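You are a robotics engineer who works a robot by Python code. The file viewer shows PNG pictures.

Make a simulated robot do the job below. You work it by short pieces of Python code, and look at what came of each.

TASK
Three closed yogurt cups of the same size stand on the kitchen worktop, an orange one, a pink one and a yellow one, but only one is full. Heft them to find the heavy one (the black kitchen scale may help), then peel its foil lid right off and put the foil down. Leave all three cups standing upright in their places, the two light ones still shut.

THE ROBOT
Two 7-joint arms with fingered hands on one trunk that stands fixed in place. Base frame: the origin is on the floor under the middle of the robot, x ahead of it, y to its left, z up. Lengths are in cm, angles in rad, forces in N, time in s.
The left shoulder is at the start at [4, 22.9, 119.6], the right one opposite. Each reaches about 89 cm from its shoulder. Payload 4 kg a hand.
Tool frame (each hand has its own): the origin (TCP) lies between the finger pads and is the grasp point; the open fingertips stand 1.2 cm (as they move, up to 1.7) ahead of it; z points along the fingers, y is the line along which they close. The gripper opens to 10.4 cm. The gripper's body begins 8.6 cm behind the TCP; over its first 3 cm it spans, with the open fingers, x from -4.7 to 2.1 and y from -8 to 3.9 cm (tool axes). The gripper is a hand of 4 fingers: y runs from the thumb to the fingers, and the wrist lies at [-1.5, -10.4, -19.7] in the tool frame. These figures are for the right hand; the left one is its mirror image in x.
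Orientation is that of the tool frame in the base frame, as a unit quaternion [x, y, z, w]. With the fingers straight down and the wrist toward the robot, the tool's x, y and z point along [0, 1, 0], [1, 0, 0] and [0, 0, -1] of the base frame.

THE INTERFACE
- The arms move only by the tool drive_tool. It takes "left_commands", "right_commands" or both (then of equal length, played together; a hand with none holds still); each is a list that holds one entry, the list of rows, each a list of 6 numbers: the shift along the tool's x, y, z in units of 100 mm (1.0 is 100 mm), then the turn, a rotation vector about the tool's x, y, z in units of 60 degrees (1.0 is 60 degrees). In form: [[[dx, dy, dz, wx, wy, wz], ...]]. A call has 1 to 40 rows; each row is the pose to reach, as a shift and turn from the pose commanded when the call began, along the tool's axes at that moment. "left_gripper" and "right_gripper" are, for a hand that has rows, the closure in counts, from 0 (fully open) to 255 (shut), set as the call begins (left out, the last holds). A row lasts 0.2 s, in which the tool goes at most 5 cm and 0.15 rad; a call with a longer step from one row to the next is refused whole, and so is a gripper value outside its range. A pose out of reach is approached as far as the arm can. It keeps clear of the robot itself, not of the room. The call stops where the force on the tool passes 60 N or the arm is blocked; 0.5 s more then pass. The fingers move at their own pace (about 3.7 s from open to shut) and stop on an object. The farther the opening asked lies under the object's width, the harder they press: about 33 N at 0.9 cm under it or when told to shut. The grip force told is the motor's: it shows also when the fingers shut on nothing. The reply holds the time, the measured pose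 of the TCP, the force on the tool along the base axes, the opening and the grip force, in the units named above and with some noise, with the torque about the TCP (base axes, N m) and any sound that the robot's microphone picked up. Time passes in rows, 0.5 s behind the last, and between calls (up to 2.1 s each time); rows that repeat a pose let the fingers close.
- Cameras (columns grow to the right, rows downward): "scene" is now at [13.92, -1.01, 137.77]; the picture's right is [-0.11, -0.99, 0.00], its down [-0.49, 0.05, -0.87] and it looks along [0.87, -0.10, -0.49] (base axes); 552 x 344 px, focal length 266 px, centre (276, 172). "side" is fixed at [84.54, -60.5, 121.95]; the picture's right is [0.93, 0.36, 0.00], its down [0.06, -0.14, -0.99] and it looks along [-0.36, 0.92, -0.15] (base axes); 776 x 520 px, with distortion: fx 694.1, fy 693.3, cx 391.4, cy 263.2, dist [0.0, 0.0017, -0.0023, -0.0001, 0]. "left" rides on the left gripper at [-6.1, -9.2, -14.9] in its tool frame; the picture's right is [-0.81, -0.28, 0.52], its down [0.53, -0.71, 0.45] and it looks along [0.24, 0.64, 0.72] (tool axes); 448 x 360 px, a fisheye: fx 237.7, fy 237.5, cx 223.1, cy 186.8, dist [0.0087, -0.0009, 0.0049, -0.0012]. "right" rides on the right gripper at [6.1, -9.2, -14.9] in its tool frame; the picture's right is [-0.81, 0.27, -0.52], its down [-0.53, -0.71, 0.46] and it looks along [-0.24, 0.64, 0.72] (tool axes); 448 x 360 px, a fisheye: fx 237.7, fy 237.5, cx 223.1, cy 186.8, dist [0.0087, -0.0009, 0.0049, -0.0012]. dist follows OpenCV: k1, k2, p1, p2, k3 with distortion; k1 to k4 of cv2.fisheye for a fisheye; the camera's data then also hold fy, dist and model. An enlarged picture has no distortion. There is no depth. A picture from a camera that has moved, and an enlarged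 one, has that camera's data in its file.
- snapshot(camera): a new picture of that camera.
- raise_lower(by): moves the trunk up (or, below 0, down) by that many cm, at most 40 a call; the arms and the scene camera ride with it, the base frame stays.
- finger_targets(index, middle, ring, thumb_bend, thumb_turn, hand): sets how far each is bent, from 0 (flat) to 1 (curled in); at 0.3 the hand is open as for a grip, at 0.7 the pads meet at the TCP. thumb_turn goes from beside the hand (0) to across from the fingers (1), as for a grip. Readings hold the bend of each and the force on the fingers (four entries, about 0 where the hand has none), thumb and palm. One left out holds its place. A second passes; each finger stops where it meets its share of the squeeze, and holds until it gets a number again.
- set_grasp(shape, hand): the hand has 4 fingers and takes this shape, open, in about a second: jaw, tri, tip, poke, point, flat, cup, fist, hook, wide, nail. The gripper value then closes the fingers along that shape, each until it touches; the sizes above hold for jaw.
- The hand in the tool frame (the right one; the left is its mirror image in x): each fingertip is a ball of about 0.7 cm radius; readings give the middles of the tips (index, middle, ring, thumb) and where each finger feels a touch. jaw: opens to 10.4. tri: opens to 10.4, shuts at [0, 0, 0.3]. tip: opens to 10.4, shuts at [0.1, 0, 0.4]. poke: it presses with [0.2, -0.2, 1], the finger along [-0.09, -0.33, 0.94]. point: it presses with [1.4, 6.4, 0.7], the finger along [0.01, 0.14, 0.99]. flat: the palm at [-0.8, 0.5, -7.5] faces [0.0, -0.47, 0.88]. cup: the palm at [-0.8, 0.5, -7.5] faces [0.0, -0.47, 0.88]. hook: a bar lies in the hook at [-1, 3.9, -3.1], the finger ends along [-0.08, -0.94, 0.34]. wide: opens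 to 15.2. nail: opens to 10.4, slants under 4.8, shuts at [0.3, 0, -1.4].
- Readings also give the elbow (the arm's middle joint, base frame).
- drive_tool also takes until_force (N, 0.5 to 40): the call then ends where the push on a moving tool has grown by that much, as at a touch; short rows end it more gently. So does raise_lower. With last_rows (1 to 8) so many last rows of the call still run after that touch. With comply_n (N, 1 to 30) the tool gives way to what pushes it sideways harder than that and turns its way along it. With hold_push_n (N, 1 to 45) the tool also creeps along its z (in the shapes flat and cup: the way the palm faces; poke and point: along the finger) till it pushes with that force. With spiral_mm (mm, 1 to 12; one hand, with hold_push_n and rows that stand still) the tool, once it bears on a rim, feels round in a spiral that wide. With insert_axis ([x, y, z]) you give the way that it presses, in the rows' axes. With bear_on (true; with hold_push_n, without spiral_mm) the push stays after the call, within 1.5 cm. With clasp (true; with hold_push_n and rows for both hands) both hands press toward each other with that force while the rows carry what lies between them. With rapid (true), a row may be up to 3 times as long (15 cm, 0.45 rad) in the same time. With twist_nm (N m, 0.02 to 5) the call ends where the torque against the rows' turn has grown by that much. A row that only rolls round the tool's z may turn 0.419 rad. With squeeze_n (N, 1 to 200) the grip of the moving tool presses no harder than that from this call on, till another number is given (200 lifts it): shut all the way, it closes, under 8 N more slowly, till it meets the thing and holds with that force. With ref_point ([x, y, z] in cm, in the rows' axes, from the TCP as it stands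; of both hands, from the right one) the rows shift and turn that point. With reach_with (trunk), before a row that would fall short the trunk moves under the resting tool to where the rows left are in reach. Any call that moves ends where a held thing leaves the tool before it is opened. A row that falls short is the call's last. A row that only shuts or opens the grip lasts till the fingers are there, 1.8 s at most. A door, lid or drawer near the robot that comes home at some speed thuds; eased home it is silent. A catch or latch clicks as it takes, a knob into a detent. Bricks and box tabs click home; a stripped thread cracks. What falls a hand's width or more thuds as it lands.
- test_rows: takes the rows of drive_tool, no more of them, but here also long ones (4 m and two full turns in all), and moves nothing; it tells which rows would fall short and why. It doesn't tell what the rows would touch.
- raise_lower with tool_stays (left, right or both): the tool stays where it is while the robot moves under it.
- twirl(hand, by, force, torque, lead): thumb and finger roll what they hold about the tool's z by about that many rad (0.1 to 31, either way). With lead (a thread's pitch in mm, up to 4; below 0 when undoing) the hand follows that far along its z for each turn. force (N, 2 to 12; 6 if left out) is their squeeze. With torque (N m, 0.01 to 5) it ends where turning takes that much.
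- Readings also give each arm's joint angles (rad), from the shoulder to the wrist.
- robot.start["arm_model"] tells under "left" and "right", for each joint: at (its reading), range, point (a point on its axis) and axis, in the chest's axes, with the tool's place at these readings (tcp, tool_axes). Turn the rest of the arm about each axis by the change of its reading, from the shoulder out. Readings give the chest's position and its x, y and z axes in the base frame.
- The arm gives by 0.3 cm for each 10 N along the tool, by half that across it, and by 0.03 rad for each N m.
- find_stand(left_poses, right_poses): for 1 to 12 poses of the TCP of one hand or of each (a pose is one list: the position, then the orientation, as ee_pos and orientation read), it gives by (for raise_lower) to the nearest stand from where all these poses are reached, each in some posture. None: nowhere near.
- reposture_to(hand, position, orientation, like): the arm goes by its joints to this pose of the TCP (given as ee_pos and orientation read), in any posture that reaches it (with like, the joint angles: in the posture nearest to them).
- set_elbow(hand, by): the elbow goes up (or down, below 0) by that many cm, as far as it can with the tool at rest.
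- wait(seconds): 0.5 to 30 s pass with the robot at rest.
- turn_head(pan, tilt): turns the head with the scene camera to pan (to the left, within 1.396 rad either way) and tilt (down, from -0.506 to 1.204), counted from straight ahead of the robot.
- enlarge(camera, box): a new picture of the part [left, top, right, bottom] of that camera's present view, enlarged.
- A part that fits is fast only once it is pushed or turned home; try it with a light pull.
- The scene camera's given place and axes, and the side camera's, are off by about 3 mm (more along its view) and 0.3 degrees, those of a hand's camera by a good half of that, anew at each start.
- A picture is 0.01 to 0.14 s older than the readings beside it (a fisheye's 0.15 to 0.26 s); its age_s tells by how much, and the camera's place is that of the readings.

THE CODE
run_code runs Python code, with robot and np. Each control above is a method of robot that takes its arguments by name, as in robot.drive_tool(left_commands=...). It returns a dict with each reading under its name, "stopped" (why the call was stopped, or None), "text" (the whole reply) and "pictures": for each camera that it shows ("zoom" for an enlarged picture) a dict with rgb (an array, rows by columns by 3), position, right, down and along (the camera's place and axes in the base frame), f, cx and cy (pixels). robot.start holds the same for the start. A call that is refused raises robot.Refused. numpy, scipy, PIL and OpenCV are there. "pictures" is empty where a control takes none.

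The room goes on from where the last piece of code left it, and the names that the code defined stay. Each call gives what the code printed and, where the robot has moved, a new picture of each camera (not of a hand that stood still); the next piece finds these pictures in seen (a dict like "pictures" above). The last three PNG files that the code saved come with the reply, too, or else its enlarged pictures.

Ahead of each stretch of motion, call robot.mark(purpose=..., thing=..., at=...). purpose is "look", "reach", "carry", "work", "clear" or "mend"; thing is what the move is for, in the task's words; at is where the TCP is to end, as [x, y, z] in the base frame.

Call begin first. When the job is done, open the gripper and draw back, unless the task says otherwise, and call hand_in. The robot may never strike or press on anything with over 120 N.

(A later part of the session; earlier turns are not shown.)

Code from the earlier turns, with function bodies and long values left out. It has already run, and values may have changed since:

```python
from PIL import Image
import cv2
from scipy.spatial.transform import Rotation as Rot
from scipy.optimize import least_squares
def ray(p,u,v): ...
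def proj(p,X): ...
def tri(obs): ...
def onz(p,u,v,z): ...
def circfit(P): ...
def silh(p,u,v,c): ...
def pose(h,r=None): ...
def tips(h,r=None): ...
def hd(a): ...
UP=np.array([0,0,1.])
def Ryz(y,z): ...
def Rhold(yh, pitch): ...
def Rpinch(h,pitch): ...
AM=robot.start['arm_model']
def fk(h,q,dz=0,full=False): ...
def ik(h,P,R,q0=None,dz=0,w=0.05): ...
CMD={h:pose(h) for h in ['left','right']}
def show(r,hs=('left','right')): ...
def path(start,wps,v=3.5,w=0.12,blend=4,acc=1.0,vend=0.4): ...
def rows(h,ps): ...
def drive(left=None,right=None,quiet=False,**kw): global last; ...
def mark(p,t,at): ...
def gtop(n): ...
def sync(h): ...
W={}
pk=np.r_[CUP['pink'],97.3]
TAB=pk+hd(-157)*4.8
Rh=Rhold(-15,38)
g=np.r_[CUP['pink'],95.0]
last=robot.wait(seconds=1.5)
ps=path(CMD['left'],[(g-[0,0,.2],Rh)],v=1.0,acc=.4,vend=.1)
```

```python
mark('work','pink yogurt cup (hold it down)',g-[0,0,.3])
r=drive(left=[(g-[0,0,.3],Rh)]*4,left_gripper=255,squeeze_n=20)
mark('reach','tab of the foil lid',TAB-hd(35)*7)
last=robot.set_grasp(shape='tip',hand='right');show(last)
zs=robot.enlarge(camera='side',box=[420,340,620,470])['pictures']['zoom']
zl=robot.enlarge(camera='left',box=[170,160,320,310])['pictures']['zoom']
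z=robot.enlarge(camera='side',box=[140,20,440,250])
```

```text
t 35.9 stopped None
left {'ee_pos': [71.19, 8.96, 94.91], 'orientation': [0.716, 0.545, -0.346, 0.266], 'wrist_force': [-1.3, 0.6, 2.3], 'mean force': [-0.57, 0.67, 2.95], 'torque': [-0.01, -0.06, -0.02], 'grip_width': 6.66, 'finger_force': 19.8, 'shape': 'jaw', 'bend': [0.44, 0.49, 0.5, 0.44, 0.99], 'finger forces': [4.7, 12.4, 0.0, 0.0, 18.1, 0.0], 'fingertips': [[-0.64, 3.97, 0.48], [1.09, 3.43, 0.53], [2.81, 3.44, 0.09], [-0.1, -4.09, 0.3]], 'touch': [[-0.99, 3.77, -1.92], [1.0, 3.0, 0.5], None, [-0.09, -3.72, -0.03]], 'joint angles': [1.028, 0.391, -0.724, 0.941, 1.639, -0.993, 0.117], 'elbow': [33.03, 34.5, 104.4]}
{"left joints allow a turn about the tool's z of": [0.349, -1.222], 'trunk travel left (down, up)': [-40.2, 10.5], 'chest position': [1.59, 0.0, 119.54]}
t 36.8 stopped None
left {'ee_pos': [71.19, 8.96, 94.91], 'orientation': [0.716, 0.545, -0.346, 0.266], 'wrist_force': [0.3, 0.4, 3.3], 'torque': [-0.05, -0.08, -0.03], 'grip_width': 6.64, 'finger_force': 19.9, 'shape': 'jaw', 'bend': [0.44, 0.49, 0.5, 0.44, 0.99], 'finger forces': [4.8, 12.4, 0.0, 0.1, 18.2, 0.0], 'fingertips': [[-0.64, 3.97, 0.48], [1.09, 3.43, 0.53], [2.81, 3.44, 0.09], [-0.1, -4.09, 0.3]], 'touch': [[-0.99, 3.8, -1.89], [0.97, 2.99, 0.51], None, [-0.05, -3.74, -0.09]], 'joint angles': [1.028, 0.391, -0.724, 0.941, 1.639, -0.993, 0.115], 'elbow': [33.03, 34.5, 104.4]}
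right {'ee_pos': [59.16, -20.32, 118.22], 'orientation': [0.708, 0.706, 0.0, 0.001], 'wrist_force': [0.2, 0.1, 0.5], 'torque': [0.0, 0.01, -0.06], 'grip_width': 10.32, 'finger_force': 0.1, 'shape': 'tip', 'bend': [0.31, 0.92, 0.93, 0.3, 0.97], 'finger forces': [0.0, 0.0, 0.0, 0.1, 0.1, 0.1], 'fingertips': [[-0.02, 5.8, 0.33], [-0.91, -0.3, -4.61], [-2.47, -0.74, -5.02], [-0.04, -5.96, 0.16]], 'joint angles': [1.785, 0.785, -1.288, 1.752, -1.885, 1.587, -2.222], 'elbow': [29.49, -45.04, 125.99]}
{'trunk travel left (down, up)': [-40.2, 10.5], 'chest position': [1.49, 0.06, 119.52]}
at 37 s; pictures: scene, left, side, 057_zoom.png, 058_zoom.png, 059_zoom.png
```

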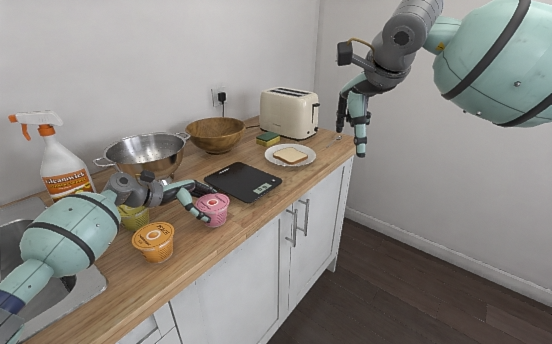

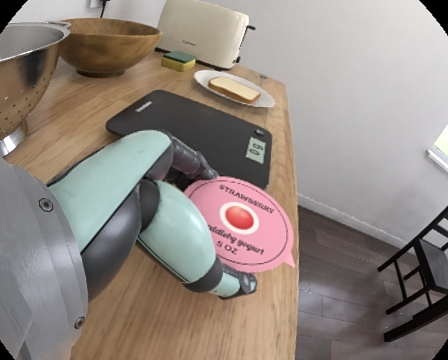

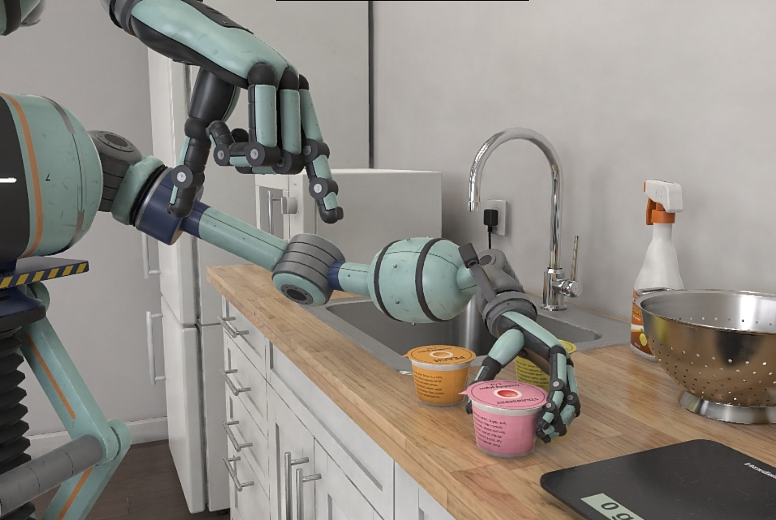

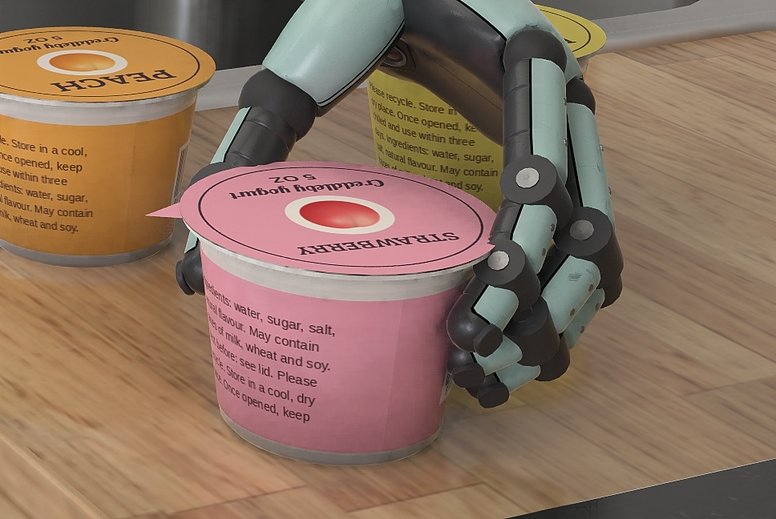

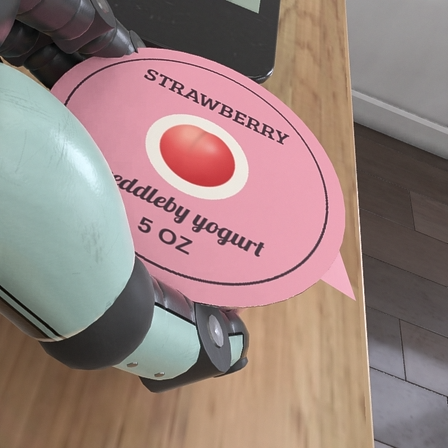

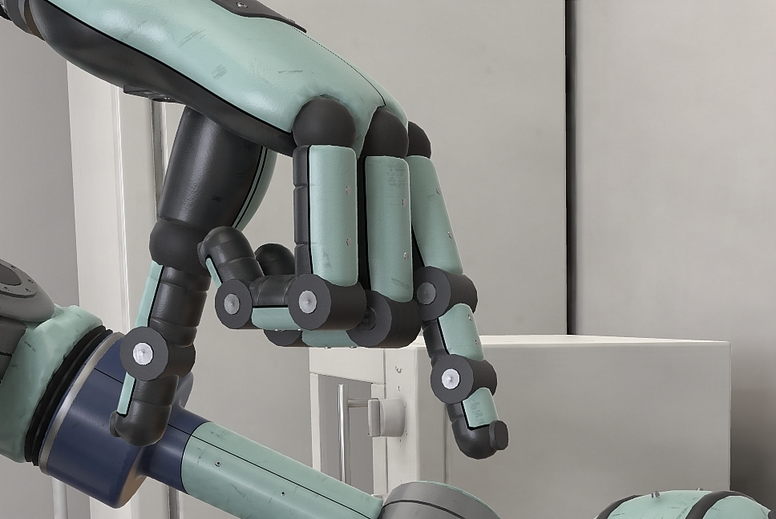

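```python
print('apex',tri([(zs,145,216),(zl,356,301)]),'centre',tri([(zs,341,213),(zl,197,157)]))
print('base',tri([(zs,182,217),(zl,339,250)]))
for uv in [(356,301),(339,250),(321,279),(197,157)]: print(onz(zl,*uv,97.4))
def Rpin(pit,yaw,H=23):
    return Rpinch(H,pit)*Rot.from_rotvec([0,np.radians(yaw),0])
def ik_el(h,P,R,q0,ez):
    rg=np.array(AM[h]['range'])
    def f(q):
        p,r,pts=fk(h,q,0,True);return np.r_[p-P,20*(r*R.inv()).as_rotvec(),.2*(pts[3][2]-ez),.01*(q-q0)]
    s=least_squares(f,np.clip(q0,rg[:,0]+.03,rg[:,1]-.03),bounds=(rg[:,0]+.02,rg[:,1]-.02))
    return s.x,np.linalg.norm(s.fun[:6]),fk(h,s.x,0,True)[2]
for yaw in [20,30,40]:
    for nm,P,R in [('pinch',TAB,Rpin(15,yaw)),('mid',pk+hd(23)*0+[0,0,5],Rpin(30,yaw)),('end',pk+hd(23)*7+[0,0,8.5],Rpin(40,yaw))]:
        q=np.array([.9,.3,-1.2,1.2,-2.3,-.5,-2.8])
        for ez in [98,105,112,118]:
            q,e,pts=ik_el('right',P,R,q,ez);print(yaw,nm,ez,q.round(2),round(e,2),pts[3].round(0),pts[5].round(0))
    Rp=Rpin(15,yaw)
    ps=path(CMD['right'],[(TAB-Rp.apply([0,0,4]),Rp),(TAB,Rp)],blend=2)
    ps+=path(ps[-1],[(pk+[0,0,5],Rpin(30,yaw)),(pk+hd(23)*7+[0,0,8.5],Rpin(40,yaw))])
    print(len(ps),robot.test_rows(right_commands=rows('right',ps))['text'])
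```

```text
apex (array([65.716,  7.57 , 96.969]), array([0.145, 0.145])) centre (array([70.671,  9.258, 97.174]), array([0.076, 0.076]))
base (array([66.866,  7.205, 97.22 ]), array([0.16, 0.16]))
[65.805  8.045 97.4  ]
[66.98   7.437 97.4  ]
[66.589  8.52  97.4  ]
[70.63   9.457 97.4  ]
20 pinch 98 [ 0.66  0.19 -0.85  1.24 -2.61 -0.38 -2.98] 0.32 [ 26. -27.  94.] [52. -8. 92.]
20 pinch 105 [ 0.7   0.22 -0.92  1.22 -2.54 -0.42 -2.98] 0.85 [ 27. -28.  95.] [52. -9. 92.]
20 pinch 112 [ 0.77  0.25 -1.03  1.18 -2.44 -0.47 -2.98] 1.53 [ 29. -29.  96.] [53. -9. 92.]
20 pinch 118 [ 0.87  0.28 -1.2   1.13 -2.29 -0.57 -2.98] 2.41 [ 31. -30.  99.] [ 54. -10.  92.]
20 mid 98 [ 0.82  0.14 -0.8   1.28 -2.84  0.09 -2.62] 0.04 [ 30. -26.  98.] [ 55.  -7. 102.]
20 mid 105 [ 0.85  0.17 -0.85  1.26 -2.84  0.07 -2.56] 0.54 [ 31. -26.  99.] [ 56.  -7. 103.]
20 mid 112 [ 0.9   0.19 -0.91  1.25 -2.84  0.06 -2.5 ] 1.07 [ 32. -27. 100.] [ 56.  -7. 103.]
20 mid 118 [ 0.94  0.21 -0.96  1.23 -2.84  0.04 -2.44] 1.55 [ 32. -28. 101.] [ 57.  -8. 103.]
20 end 98 [ 1.05 -0.01 -0.77  0.96 -2.41  0.25 -2.98] 0.67 [ 35. -20. 104.] [ 61.  -3. 109.]
20 end 105 [ 1.11  0.02 -0.89  0.92 -2.29  0.2  -2.98] 0.13 [ 36. -21. 106.] [ 62.  -4. 109.]
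20 end 112 [ 1.26  0.09 -1.25  0.9  -2.84  0.08 -2.07] 0.23 [ 37. -23. 110.] [ 62.  -4. 110.]
20 end 118 [ 1.32  0.1  -1.34  0.87 -2.84  0.06 -1.97] 0.75 [ 38. -23. 112.] [ 63.  -4. 110.]
27 every row is in reach
right fingertips at the last pose, as now bent (base frame): [[81.1, 13.4, 110.1], [75.5, 8.2, 108.2], [75.9, 6.6, 107.7], [74.1, 10.4, 101.2]]
30 pinch 98 [ 0.84  0.28 -1.15  1.13 -2.43 -0.57 -2.82] 0.0 [ 30. -30.  98.] [ 54. -10.  91.]
30 pinch 105 [ 1.07  0.32 -1.58  1.11 -1.96 -0.77 -2.98] 0.4 [ 33. -31. 103.] [ 55. -10.  91.]
30 pinch 112 [ 1.48  0.11 -2.48  1.11 -1.16 -1.27 -2.98] 0.35 [ 38. -25. 114.] [ 55. -10.  91.]
30 pinch 118 [ 1.52  0.09 -2.55  1.13 -1.1  -1.3  -2.98] 0.2 [ 38. -24. 115.] [ 54. -10.  92.]
30 mid 98 [ 0.95  0.23 -1.01  1.17 -2.84 -0.13 -2.31] 0.23 [ 33. -28. 101.] [ 57.  -9. 101.]
30 mid 105 [ 1.1   0.29 -1.3   1.16 -2.01 -0.25 -2.91] 0.0 [ 34. -30. 105.] [ 58.  -9. 101.]
30 mid 112 [ 1.37  0.29 -1.8   1.14 -1.53 -0.52 -2.98] 0.28 [ 37. -30. 112.] [ 58.  -9. 101.]
30 mid 118 [ 1.58  0.2  -2.22  1.16 -1.2  -0.76 -2.94] 0.0 [ 38. -27. 118.] [ 58.  -9. 101.]
30 end 98 [ 1.16  0.09 -1.07  0.93 -2.    0.08 -2.98] 2.05 [ 36. -23. 107.] [ 62.  -5. 108.]
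30 end 105 [ 1.3   0.09 -1.35  0.77 -2.84 -0.17 -1.87] 0.48 [ 37. -23. 111.] [ 64.  -6. 108.]
30 end 112 [ 1.34  0.08 -1.44  0.74 -2.78 -0.19 -1.85] 0.0 [ 38. -23. 112.] [ 64.  -6. 108.]
30 end 118 [ 1.57  0.03 -2.11  0.74 -1.63 -0.41 -2.37] 0.0 [ 38. -21. 118.] [ 64.  -6. 108.]
28 every row is in reach
right fingertips at the last pose, as now bent (base frame): [[81.0, 13.5, 110.1], [76.1, 7.8, 107.9], [76.7, 6.2, 107.3], [74.1, 10.4, 101.2]]
40 pinch 98 [ 0.86  0.22 -1.07  0.95 -2.84 -0.72 -2.36] 0.02 [ 31. -28.  98.] [ 57. -12.  91.]
40 pinch 105 [ 1.14  0.27 -1.72  0.95 -2.06 -0.91 -2.68] 0.0 [ 35. -29. 105.] [ 57. -12.  91.]
40 pinch 112 [ 1.42  0.12 -2.41  0.95 -1.4  -1.24 -2.74] 0.0 [ 38. -25. 112.] [ 57. -12.  91.]
40 pinch 118 [ 1.47  0.08 -2.55  0.98 -1.27 -1.3  -2.74] 0.31 [ 38. -24. 114.] [ 57. -12.  91.]
40 mid 98 [ 1.05  0.23 -1.17  1.   -2.84 -0.39 -2.07] 0.38 [ 34. -28. 104.] [ 60. -10. 100.]
40 mid 105 [ 1.1   0.24 -1.26  0.98 -2.73 -0.41 -2.11] 0.0 [ 35. -28. 105.] [ 61. -10. 100.]
40 mid 112 [ 1.37  0.25 -1.85  0.98 -1.88 -0.63 -2.49] 0.0 [ 37. -28. 112.] [ 61. -10. 100.]
40 mid 118 [ 1.59  0.11 -2.4   0.98 -1.37 -0.9  -2.51] 0.0 [ 38. -25. 118.] [ 61. -10. 100.]
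40 end 98 [ 1.33  0.   -1.45  0.51 -2.84 -0.48 -1.68] 0.79 [ 37. -20. 112.] [ 66.  -8. 106.]
40 end 105 [ 1.35 -0.02 -1.49  0.44 -2.84 -0.52 -1.63] 0.39 [ 37. -19. 112.] [ 66.  -8. 107.]
40 end 112 [ 1.36 -0.06 -1.53  0.36 -2.84 -0.57 -1.59] 0.03 [ 37. -18. 113.] [ 67.  -8. 107.]
40 end 118 [ 1.55 -0.12 -2.55  0.45 -1.6  -0.7  -1.86] 0.25 [ 38. -17. 116.] [ 67.  -8. 107.]
28 every row is in reach
right fingertips at the last pose, as now bent (base frame): [[81.0, 13.5, 110.2], [76.7, 7.4, 107.5], [77.4, 6.1, 106.7], [74.1, 10.4, 101.2]]
at 37 s; pictures: scene, side
```

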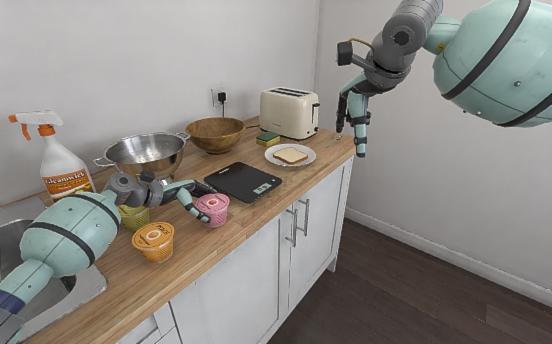

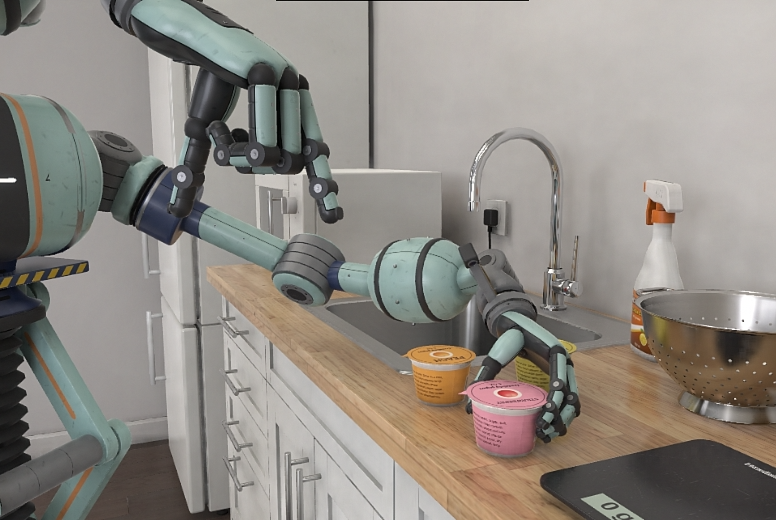

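```python
pk=np.array([70.66,9.28,97.25]);HP=19
TAB=pk-hd(HP)*4.75
YAW=33
Rp=Rpin(15,YAW,HP)
pre=TAB-Rp.apply([0,0,3.3])
sync('right')
ps=path(CMD['right'],[(pre-Rp.apply([0,0,4])+[0,0,.5],Rp),(pre,Rp)],blend=3,v=3,w=.12,vend=.25)
t=robot.test_rows(right_commands=rows('right',ps))['text'];print(len(ps),t)
assert 'every row is in reach' in t
mark('reach','tab of the foil lid',pre)
r=drive(right=ps,right_gripper=200);print(pre,Rp.as_quat());show(r,['left'])
print(tips('right'))
```

```text
19 every row is in reach
right fingertips at the last pose, as now bent (base frame): [[65.6, 5.9, 103.7], [62.0, 0.9, 98.7], [62.8, -0.5, 98.1], [62.8, 4.8, 92.4]]
t 42.0 stopped None
right {'ee_pos': [64.22, 5.1, 98.01], 'orientation': [0.299, 0.721, 0.606, 0.155], 'wrist_force': [-0.3, 0.4, -0.3], 'torque': [0.01, -0.01, 0.03], 'grip_width': 1.95, 'finger_force': 0.1, 'shape': 'tip', 'bend': [0.61, 0.93, 0.95, 0.62, 1.0], 'finger forces': [0.0, 0.1, 0.1, 0.0, 0.0, 0.1], 'fingertips': [[0.04, 1.71, 0.42], [-0.96, -0.4, -4.7], [-2.47, -0.66, -5.49], [0.03, -1.87, 0.33]], 'joint angles': [0.63, 0.332, -0.887, 1.407, -2.705, -0.4, -2.737], 'elbow': [25.18, -32.15, 93.55]}
{"right joints allow a turn about the tool's z of": [0.698, -0.873], 'trunk travel left (down, up)': [-40.2, 10.5], 'chest position': [1.53, -0.05, 119.54]}
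[64.226  5.164 97.966] [0.301 0.72  0.606 0.156]
t 42.0 stopped None
left {'ee_pos': [71.2, 8.96, 94.9], 'orientation': [0.716, 0.545, -0.346, 0.266], 'wrist_force': [-0.6, 0.1, 3.7], 'torque': [-0.02, -0.11, 0.0], 'grip_width': 6.62, 'finger_force': 20.1, 'shape': 'jaw', 'bend': [0.44, 0.49, 0.5, 0.44, 0.99], 'finger forces': [4.8, 12.5, 0.1, 0.1, 17.9, 0.0], 'fingertips': [[-0.77, 3.99, 0.49], [0.98, 3.39, 0.51], [2.81, 3.44, 0.09], [-0.09, -4.16, 0.28]], 'touch': [[-0.98, 3.82, -1.9], [0.97, 3.02, 0.58], None, [-0.06, -3.73, -0.1]], 'joint angles': [1.026, 0.389, -0.723, 0.939, 1.639, -0.991, 0.112], 'elbow': [33.13, 34.03, 104.64]}
{"right joints allow a turn about the tool's z of": [0.698, -0.873], 'trunk travel left (down, up)': [-40.2, 10.5], 'chest position': [1.53, -0.05, 119.54]}
[[64.851  5.602 99.576]
 [62.113  0.802 98.514]
 [62.754 -0.772 98.226]
 [63.935  5.213 96.136]]
at 42 s; pictures: scene, right, side
```

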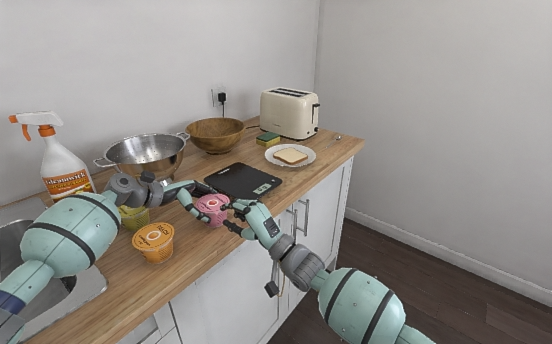

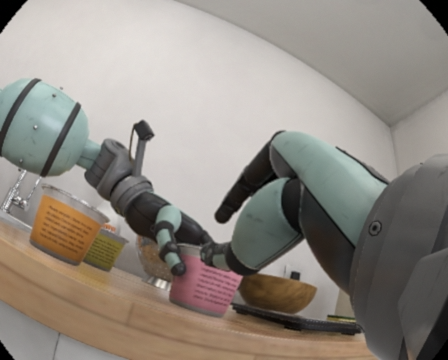

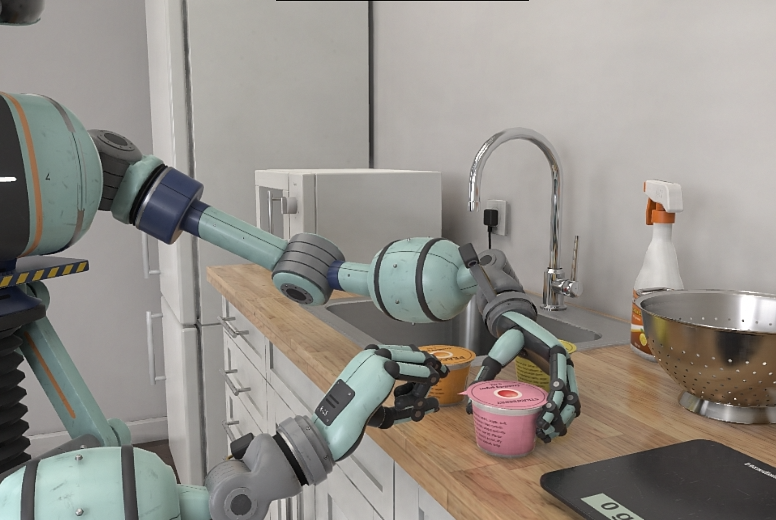

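```python
def zoom(cam,box,pts=None,name=None,scale=1):
    z=robot.enlarge(camera=cam,box=box)['pictures']['zoom']
    if name:
        im=z['rgb'].copy()
        if scale!=1: im=cv2.resize(im,None,fx=scale,fy=scale,interpolation=cv2.INTER_CUBIC)
        if pts is not None:
            uv=proj(z,pts);print(cam,uv.round(1).tolist())
            for i,(u,v) in enumerate(uv*scale): cv2.circle(im,(int(round(u)),int(round(v))),3,[(255,0,0),(255,0,0),(0,0,255),(0,160,0)][min(i,3)],1)
        Image.fromarray(im).save(name)
    return z
APEX=np.array([65.716,7.57,96.97])
pts=np.array([*tips('right')[[0,3]],APEX,TAB])
zs=zoom('side',[395,345,515,425],pts,'a.png')
zl=zoom('left',[255,205,375,325],pts,'b.png')
zr=zoom('right',[165,195,255,285],pts,'c.png')
```

```text
side [[328.3, 194.3], [263.9, 401.6], [412.2, 318.7], [441.9, 302.5]]
left [[267.9, 138.0], [212.1, 233.8], [125.4, 191.2], [114.5, 171.4]]
right [[296.2, 98.4], [238.9, 275.1], [183.5, 236.0], [191.9, 227.8]]
at 42 s; pictures: a.png, b.png, c.png
```

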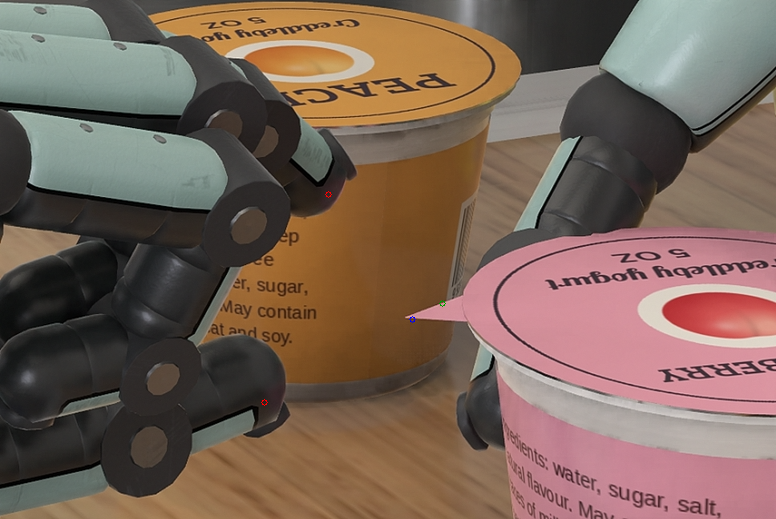

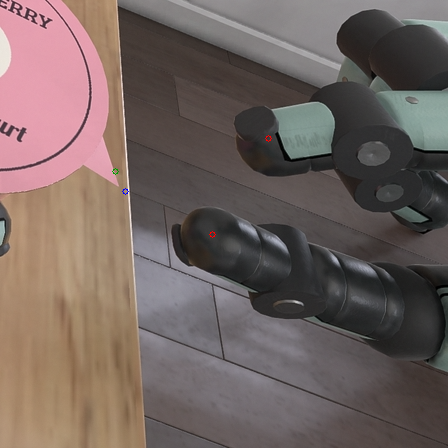

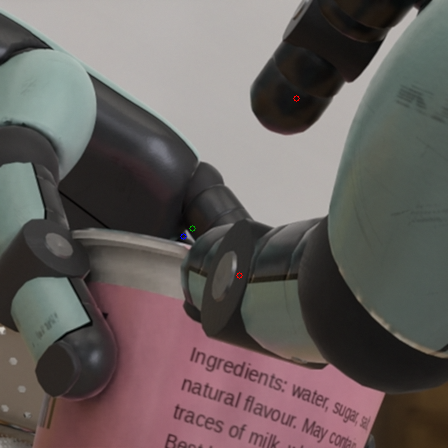

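```python
os_=np.array([23.5,21]);ol=np.array([-1.5,-4.5]);orr=np.array([8,1])
def T2(a,b): return tri([(zs,*(np.array(a)+os_)),(zl,*(np.array(b)+ol))])
print('thumb',T2((241,380),(213,238)),'index',T2((304,173),(270,143)),tips('right')[[3,0]])
A=T2((404,318),(119,186));B=T2((467,322),(104,137));print(A,B)
B2=onz(zl,*(np.array([84,164])+ol),B[0][2]);print(B2)
print(proj(zr,np.array([A[0],B[0],B2]))-orr)
z2=zoom('left',[268,232,312,284]);z3=zoom('side',[448,380,488,408]);z4=zoom('scene',[195,190,255,235])
```

```text
thumb (array([63.943,  5.223, 96.137]), array([0.004, 0.004])) index (array([64.836,  5.598, 99.576]), array([0.001, 0.001])) [[63.935  5.213 96.136]
 [64.851  5.602 99.576]]
(array([66.025,  7.352, 96.734]), array([0.011, 0.011])) (array([67.17 ,  6.932, 96.958]), array([0.027, 0.027]))
[66.798  8.06  96.958]
[[189.122 254.297]
 [237.949 264.096]
 [180.129 248.912]]
at 42 s; pictures: 071_zoom.png, 072_zoom.png, 073_zoom.png
```

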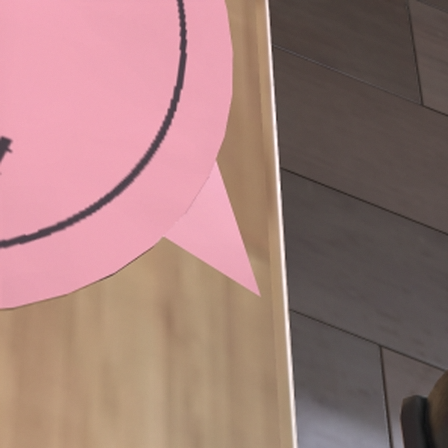

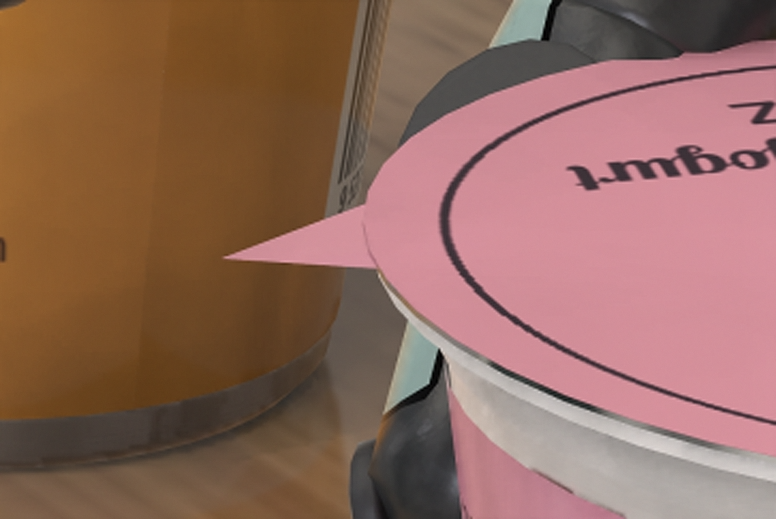

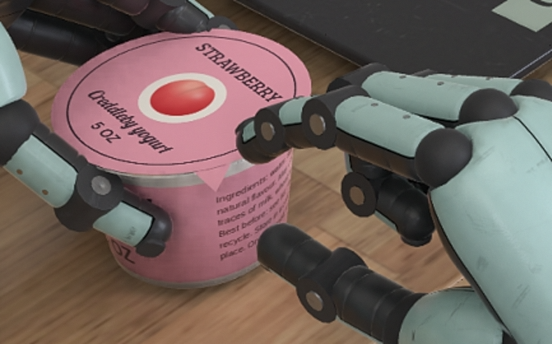

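```python
PIN=np.array([66.56,7.42,97.0]);OFF=np.array([0.05,-0.05,0.38])
gp=PIN-Rp.apply(OFF)
mark('reach','tab of the foil lid',gp)
r=drive(right=path(CMD['right'],[(gp,Rp)],v=1,acc=.4,vend=.1),right_gripper=215);print(gp,tips('right'))
def look(extra=None):
    pts=np.array([*tips('right')[[0,3]],tips('right')[[0,3]].mean(0)])
    a=zoom('side',[415,350,535,430],pts,'a.png');b=zoom('left',[245,205,355,315],pts,'b.png');c=zoom('right',[165,195,255,285],pts,'c.png')
    return a,b,c
zs,zl,zr=look()
```

```text
t 43.5 stopped None
right {'ee_pos': [66.12, 6.94, 97.22], 'orientation': [0.299, 0.721, 0.606, 0.155], 'wrist_force': [0.8, 0.5, -0.5], 'torque': [-0.02, -0.01, -0.01], 'grip_width': 1.52, 'finger_force': 0.0, 'shape': 'tip', 'bend': [0.63, 0.93, 0.95, 0.64, 1.0], 'finger forces': [0.0, 0.0, 0.0, 0.1, 0.0, 0.1], 'fingertips': [[0.15, 1.54, 0.42], [-0.96, -0.4, -4.7], [-2.47, -0.66, -5.49], [0.11, -1.69, 0.31]], 'joint angles': [0.709, 0.276, -0.96, 1.267, -2.641, -0.463, -2.77], 'elbow': [27.27, -29.89, 95.23]}
{"right joints allow a turn about the tool's z of": [0.698, -0.873], 'trunk travel left (down, up)': [-40.2, 10.5], 'chest position': [1.52, 0.01, 119.49]}
[66.387  7.097 97.124] [[66.624  7.495 98.637]
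 [64.013  2.642 97.724]
 [64.654  1.068 97.436]
 [65.806  7.103 95.535]]
side [[337.2, 195.6], [278.9, 380.1], [308.0, 288.2]]
left [[197.1, 139.8], [155.7, 242.8], [175.2, 194.3]]
right [[290.9, 93.2], [241.0, 252.9], [267.4, 168.3]]
at 44 s; pictures: scene, right, side, a.png, b.png, c.png
```

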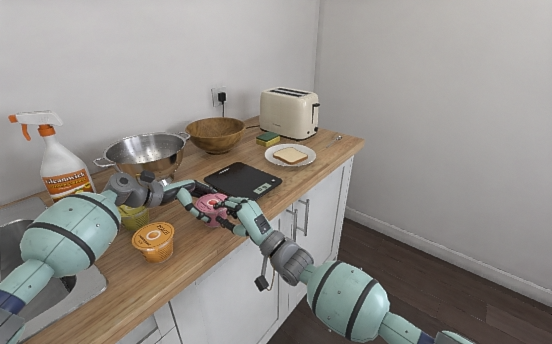

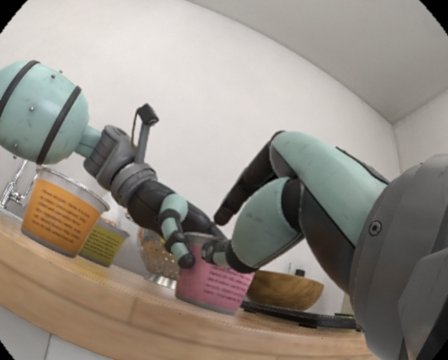

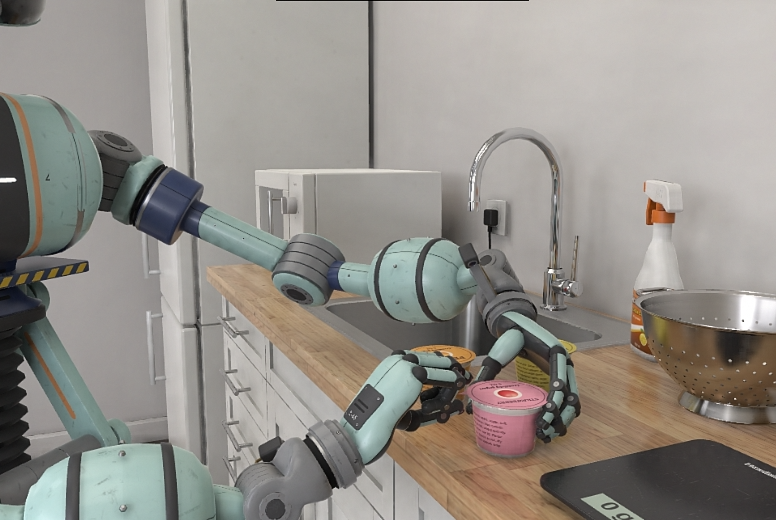

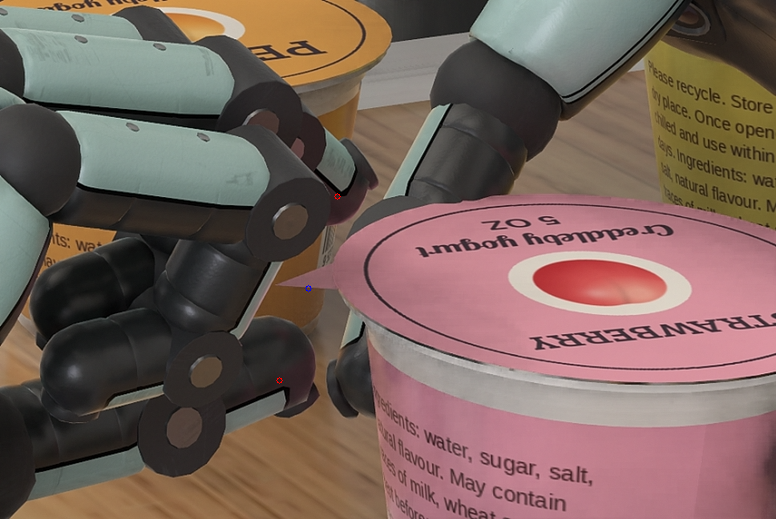

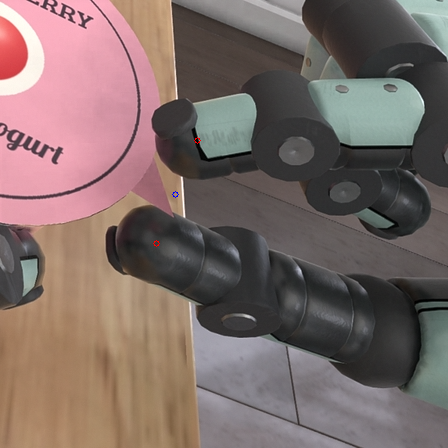

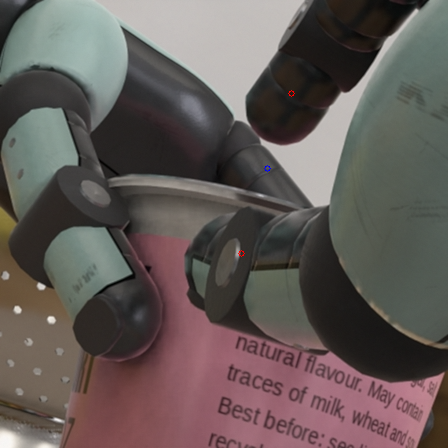

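```python
th=T2((270,362),(154,242));ix=T2((328,178),(194,142));print(th,ix)
m=(th[0]+ix[0])/2
B=T2((337,289),(157,160));B2=onz(zl,*(np.array([130,195])+ol),B[0][2]);bm=(B[0]+B2)/2
print(B,B2,'base mid',bm,'mid tips',m,'rel',(m-bm)@hd(HP),(m-bm)@hd(HP+90),(m-bm)[2])
print('apex rel',(A[0]-bm)@hd(HP),(A[0]-bm)@hd(HP+90),(A[0]-bm)[2])
s=robot.snapshot(camera='side');print({k:v for k,v in s.items() if k!='pictures'})
```

```text
(array([65.987,  7.092, 95.519]), array([0.062, 0.062])) (array([66.779,  7.525, 98.592]), array([0.071, 0.071]))
(array([67.137,  6.929, 96.96 ]), array([0.05, 0.05])) [66.728  8.163 96.96 ] base mid [66.932  7.546 96.96 ] mid tips [66.383  7.309 97.056] rel -0.5967039763062584 -0.0450377654983206 0.0958066919775149
apex rel -0.9212863240647564 0.11240571342659574 -0.2259663642819163
{'stopped': None, 'text': 'taken', 'taken': ''}
at 44 s; pictures: none, as the robot has not moved
```

```python
gp=gp+hd(HP)*.14+hd(HP+90)*.07
mark('reach','tab of the foil lid',gp)
r=drive(right=[(gp,Rp)]*6,right_gripper=255);print(gp,tips('right'));show(r,['left'])
zs,zl,zr=look()
```

```text
t 45.2 stopped None
right {'ee_pos': [66.48, 7.07, 97.3], 'orientation': [0.299, 0.719, 0.608, 0.155], 'wrist_force': [2.0, 1.5, 0.4], 'mean force': [0.85, 1.03, -0.01], 'torque': [0.11, -0.08, -0.01], 'grip_width': 0.0, 'finger_force': 33.2, 'shape': 'tip', 'bend': [0.71, 0.98, 1.0, 0.69, 1.0], 'finger forces': [28.5, 0.0, 0.0, 0.0, 28.9, 0.0], 'fingertips': [[0.13, 0.14, 0.3], [-0.91, -0.42, -5.38], [-2.52, -0.63, -6.22], [-0.05, -0.67, 0.11]], 'touch': [[0.15, -0.24, 0.36], None, None, [0.01, -0.39, -0.01]], 'joint angles': [0.714, 0.267, -0.96, 1.253, -2.641, -0.471, -2.768], 'elbow': [27.42, -29.51, 95.26]}
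{"right joints allow a turn about the tool's z of": [0.698, -0.873], 'trunk travel left (down, up)': [-40.2, 10.5], 'chest position': [1.52, 0.03, 119.49]}
[66.497  7.209 97.124] [[66.589  7.396 97.39 ]
 [63.927  2.268 97.91 ]
 [64.629  0.599 97.659]
 [66.421  7.07  96.622]]
t 45.2 stopped None
left {'ee_pos': [71.36, 9.02, 94.69], 'orientation': [0.716, 0.545, -0.346, 0.268], 'wrist_force': [-0.7, 0.1, 3.9], 'mean force': [-0.81, -0.51, 3.23], 'torque': [-0.07, -0.15, 0.05], 'grip_width': 6.59, 'finger_force': 19.8, 'shape': 'jaw', 'bend': [0.44, 0.49, 0.5, 0.44, 0.99], 'finger forces': [4.5, 12.1, 0.1, 0.1, 18.7, 0.0], 'fingertips': [[-0.68, 4.05, 0.5], [1.19, 3.35, 0.45], [2.81, 3.44, 0.09], [-0.07, -4.16, 0.28]], 'touch': [[-0.95, 3.91, -1.88], [1.09, 3.01, 0.3], None, [-0.06, -3.77, -0.06]], 'joint angles': [1.025, 0.391, -0.723, 0.944, 1.639, -0.99, 0.115], 'elbow': [33.02, 34.23, 104.64]}
{"right joints allow a turn about the tool's z of": [0.698, -0.873], 'trunk travel left (down, up)': [-40.2, 10.5], 'chest position': [1.52, 0.03, 119.49]}
side [[332.2, 271.1], [316.1, 321.7], [324.2, 296.4]]
left [[162.7, 173.8], [158.8, 193.9], [160.7, 184.1]]
right [[271.7, 163.4], [272.4, 205.5], [272.0, 184.1]]
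at 45 s; pictures: scene, right, side, a.png, b.png, c.png
```

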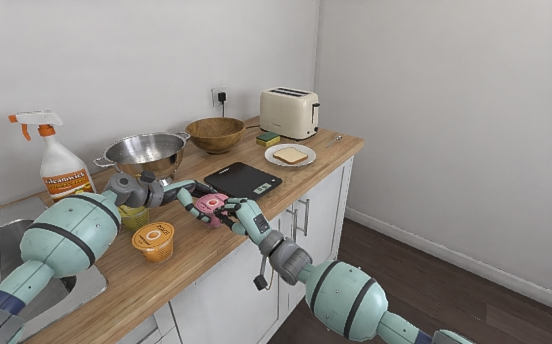

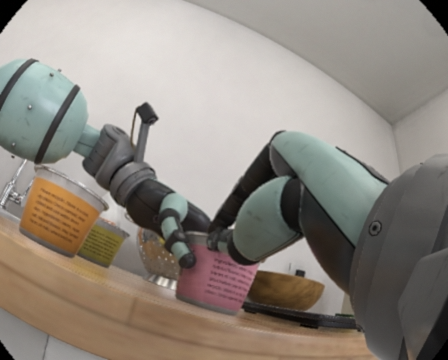

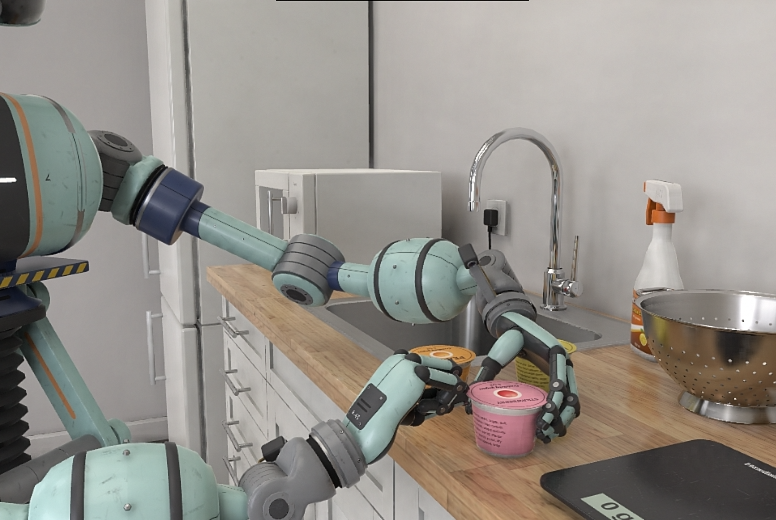

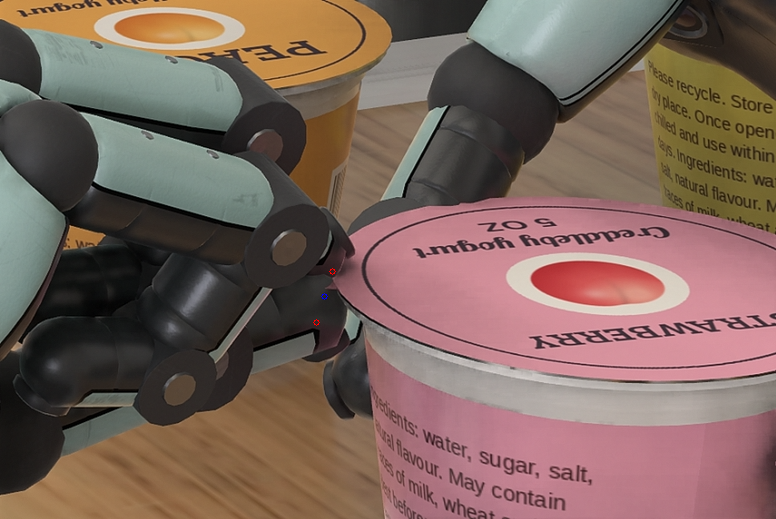

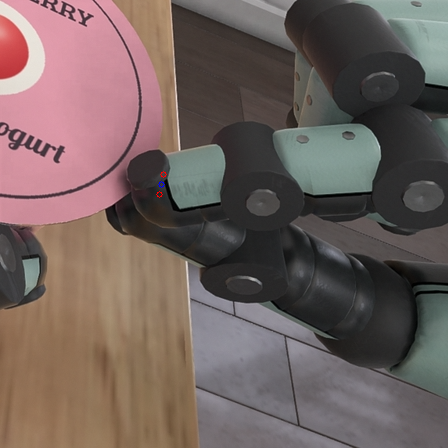

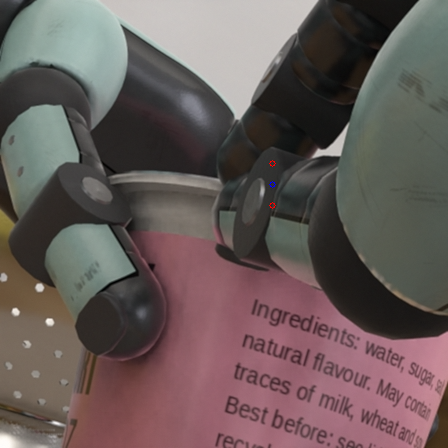

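```python
OFF2=np.array([0.05,-0.28,0.2])
P0=gp+Rp.apply(OFF2)
def peel(a,h,pit,yaw=YAW,lat=0):
    R=Rpin(pit,yaw,HP);return (P0+hd(HP)*a+UP*h+hd(HP+90)*lat-R.apply(OFF2),R)
ps=path(CMD['right'],[peel(-.05,.7,23),peel(.15,1.7,27)],v=.25,w=.035,blend=.4,acc=.12,vend=.1)
full=ps+path(ps[-1],[peel(5,5,33),peel(13,8,40,28)],v=1.5)
t=robot.test_rows(right_commands=rows('right',full))['text'];print(len(ps),t)
assert 'every row is in reach' in t
mark('work','foil lid (peel it)',ps[-1][0])
r=drive(right=ps,until_force=22);show(r,['left']);print(ps[-1][0],tips('right'))
zs,zl,zr=look()
```

```text
10 every row is in reach
right fingertips at the last pose, as now bent (base frame): [[78.8, 11.8, 105.2], [76.4, 7.2, 107.8], [76.9, 5.4, 107.5], [78.5, 11.4, 104.6]]
t 47.5 stopped None
right {'ee_pos': [66.48, 7.19, 99.37], 'orientation': [0.351, 0.749, 0.554, 0.098], 'wrist_force': [0.4, 0.0, 3.9], 'torque': [0.23, -0.22, 0.01], 'grip_width': 0.0, 'finger_force': 33.0, 'shape': 'tip', 'bend': [0.71, 1.0, 1.0, 0.7, 1.0], 'finger forces': [32.6, 0.0, 0.0, 0.0, 25.5, 0.0], 'fingertips': [[0.35, 0.16, 0.28], [-0.91, -0.13, -5.89], [-2.57, -0.46, -6.44], [-0.39, -0.55, 0.09]], 'touch': [[-0.18, 0.28, 0.93], None, None, [-0.29, -0.05, -0.06]], 'joint angles': [0.721, 0.307, -0.897, 1.433, -2.576, -0.127, -2.737], 'elbow': [27.64, -30.9, 95.61]}
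{"right joints allow a turn about the tool's z of": [0.524, -1.396], 'trunk travel left (down, up)': [-40.2, 10.5], 'chest position': [1.48, 0.01, 119.49], 'heard': 'pop'}
t 47.5 stopped None
left {'ee_pos': [71.23, 9.05, 94.85], 'orientation': [0.715, 0.546, -0.348, 0.265], 'wrist_force': [-2.2, -1.7, 2.4], 'torque': [0.01, -0.06, 0.04], 'grip_width': 6.57, 'finger_force': 20.0, 'shape': 'jaw', 'bend': [0.44, 0.49, 0.5, 0.44, 1.0], 'finger forces': [3.6, 14.2, 0.1, 0.1, 19.3, 0.0], 'fingertips': [[-0.75, 4.06, 0.49], [1.04, 3.4, 0.47], [2.81, 3.44, 0.09], [0.24, -4.13, 0.29]], 'touch': [[-0.89, 3.76, -2.11], [1.04, 2.97, 0.45], None, [0.06, -3.65, -0.03]], 'joint angles': [1.026, 0.389, -0.726, 0.941, 1.637, -0.991, 0.119], 'elbow': [33.03, 34.27, 104.8]}
{"right joints allow a turn about the tool's z of": [0.524, -1.396], 'trunk travel left (down, up)': [-40.2, 10.5], 'chest position': [1.48, 0.01, 119.49], 'heard': 'pop'}
[66.7    7.279 98.83 ] [[ 66.439   7.647  99.495]
 [ 63.941   2.115 101.197]
 [ 64.729   0.598 100.701]
 [ 66.585   6.934  98.749]]
side [[329.5, 140.6], [325.9, 199.1], [327.7, 169.7]]
left [[218.7, 122.9], [213.1, 126.8], [215.8, 124.9]]
right [[243.7, 155.8], [273.0, 209.3], [258.2, 182.2]]
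at 48 s; pictures: scene, right, side, a.png, b.png, c.png
```

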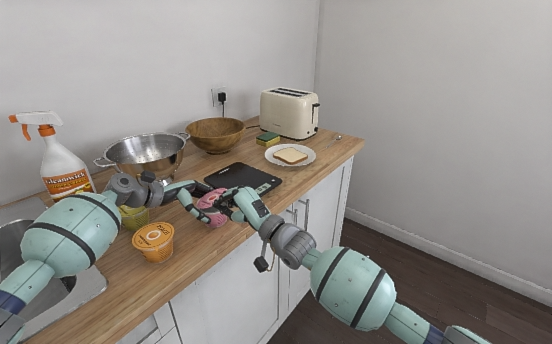

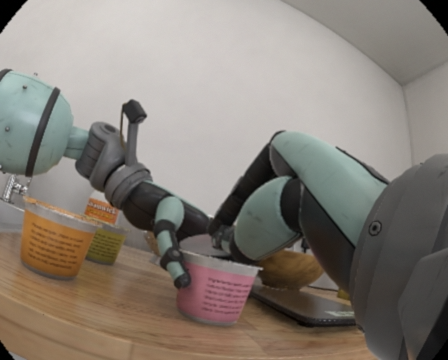

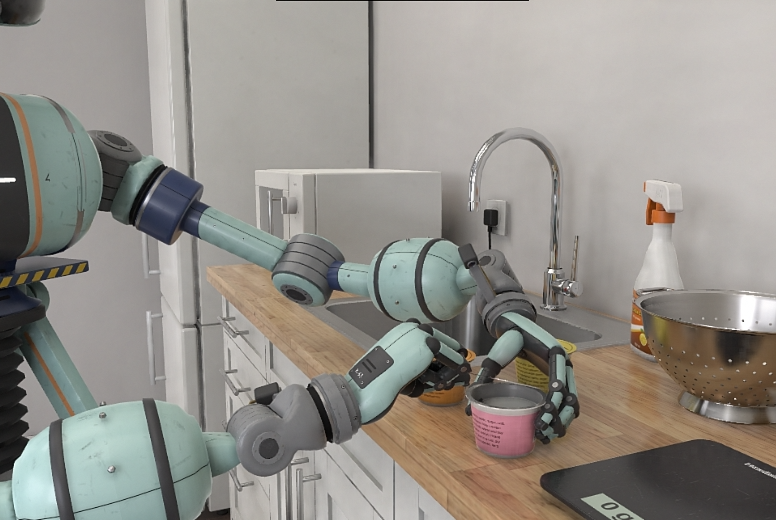

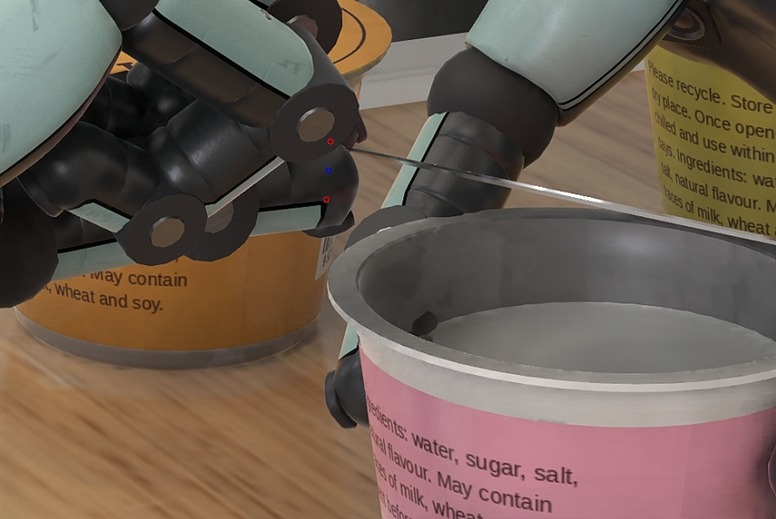

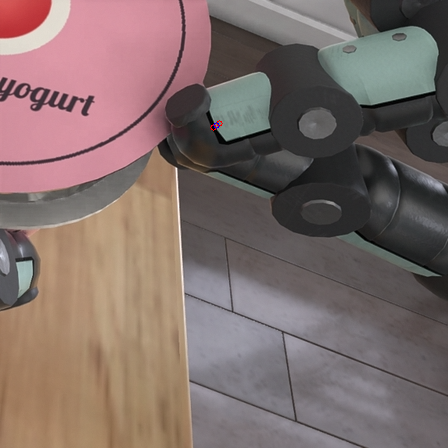

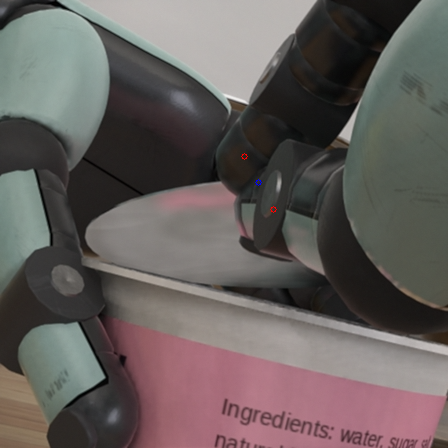

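```python
zs=zoom('side',[450,345,590,440]);zl=zoom('left',[165,140,335,310]);zc=zoom('scene',[175,175,265,235])
last=robot.wait(seconds=.5);show(last)
```

```text
t 48.0 stopped None
left {'ee_pos': [71.23, 9.06, 94.85], 'orientation': [0.716, 0.545, -0.347, 0.265], 'wrist_force': [-1.3, -1.5, 2.7], 'mean force': [-1.28, -1.42, 2.93], 'torque': [0.01, -0.04, 0.02], 'grip_width': 6.56, 'finger_force': 19.7, 'shape': 'jaw', 'bend': [0.44, 0.49, 0.5, 0.44, 1.0], 'finger forces': [3.9, 14.0, 0.0, 0.0, 18.9, 0.0], 'fingertips': [[-0.75, 4.06, 0.49], [1.04, 3.4, 0.47], [2.81, 3.44, 0.09], [0.12, -4.09, 0.35]], 'touch': [[-0.87, 3.8, -2.15], [1.0, 2.96, 0.59], None, [0.04, -3.71, 0.01]], 'joint angles': [1.026, 0.391, -0.726, 0.941, 1.637, -0.991, 0.117], 'elbow': [33.03, 34.27, 104.8]}
right {'ee_pos': [66.47, 7.18, 99.41], 'orientation': [0.35, 0.749, 0.554, 0.097], 'wrist_force': [0.1, 0.1, 3.9], 'mean force': [0.98, 0.69, 3.82], 'torque': [0.22, -0.19, -0.02], 'grip_width': 0.0, 'finger_force': 33.1, 'shape': 'tip', 'bend': [0.71, 1.0, 1.0, 0.7, 1.0], 'finger forces': [32.5, 0.1, 0.1, 0.1, 25.3, 0.0], 'fingertips': [[0.35, 0.16, 0.28], [-0.91, -0.13, -5.89], [-2.57, -0.46, -6.44], [-0.39, -0.55, 0.09]], 'touch': [[-0.25, 0.32, 0.95], None, None, [-0.16, -0.12, 0.03]], 'joint angles': [0.721, 0.307, -0.895, 1.433, -2.576, -0.127, -2.737], 'elbow': [27.64, -30.9, 95.61]}
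{'trunk travel left (down, up)': [-40.2, 10.5], 'chest position': [1.47, -0.0, 119.49]}
at 48 s; pictures: scene, side, 091_zoom.png, 092_zoom.png, 093_zoom.png
```

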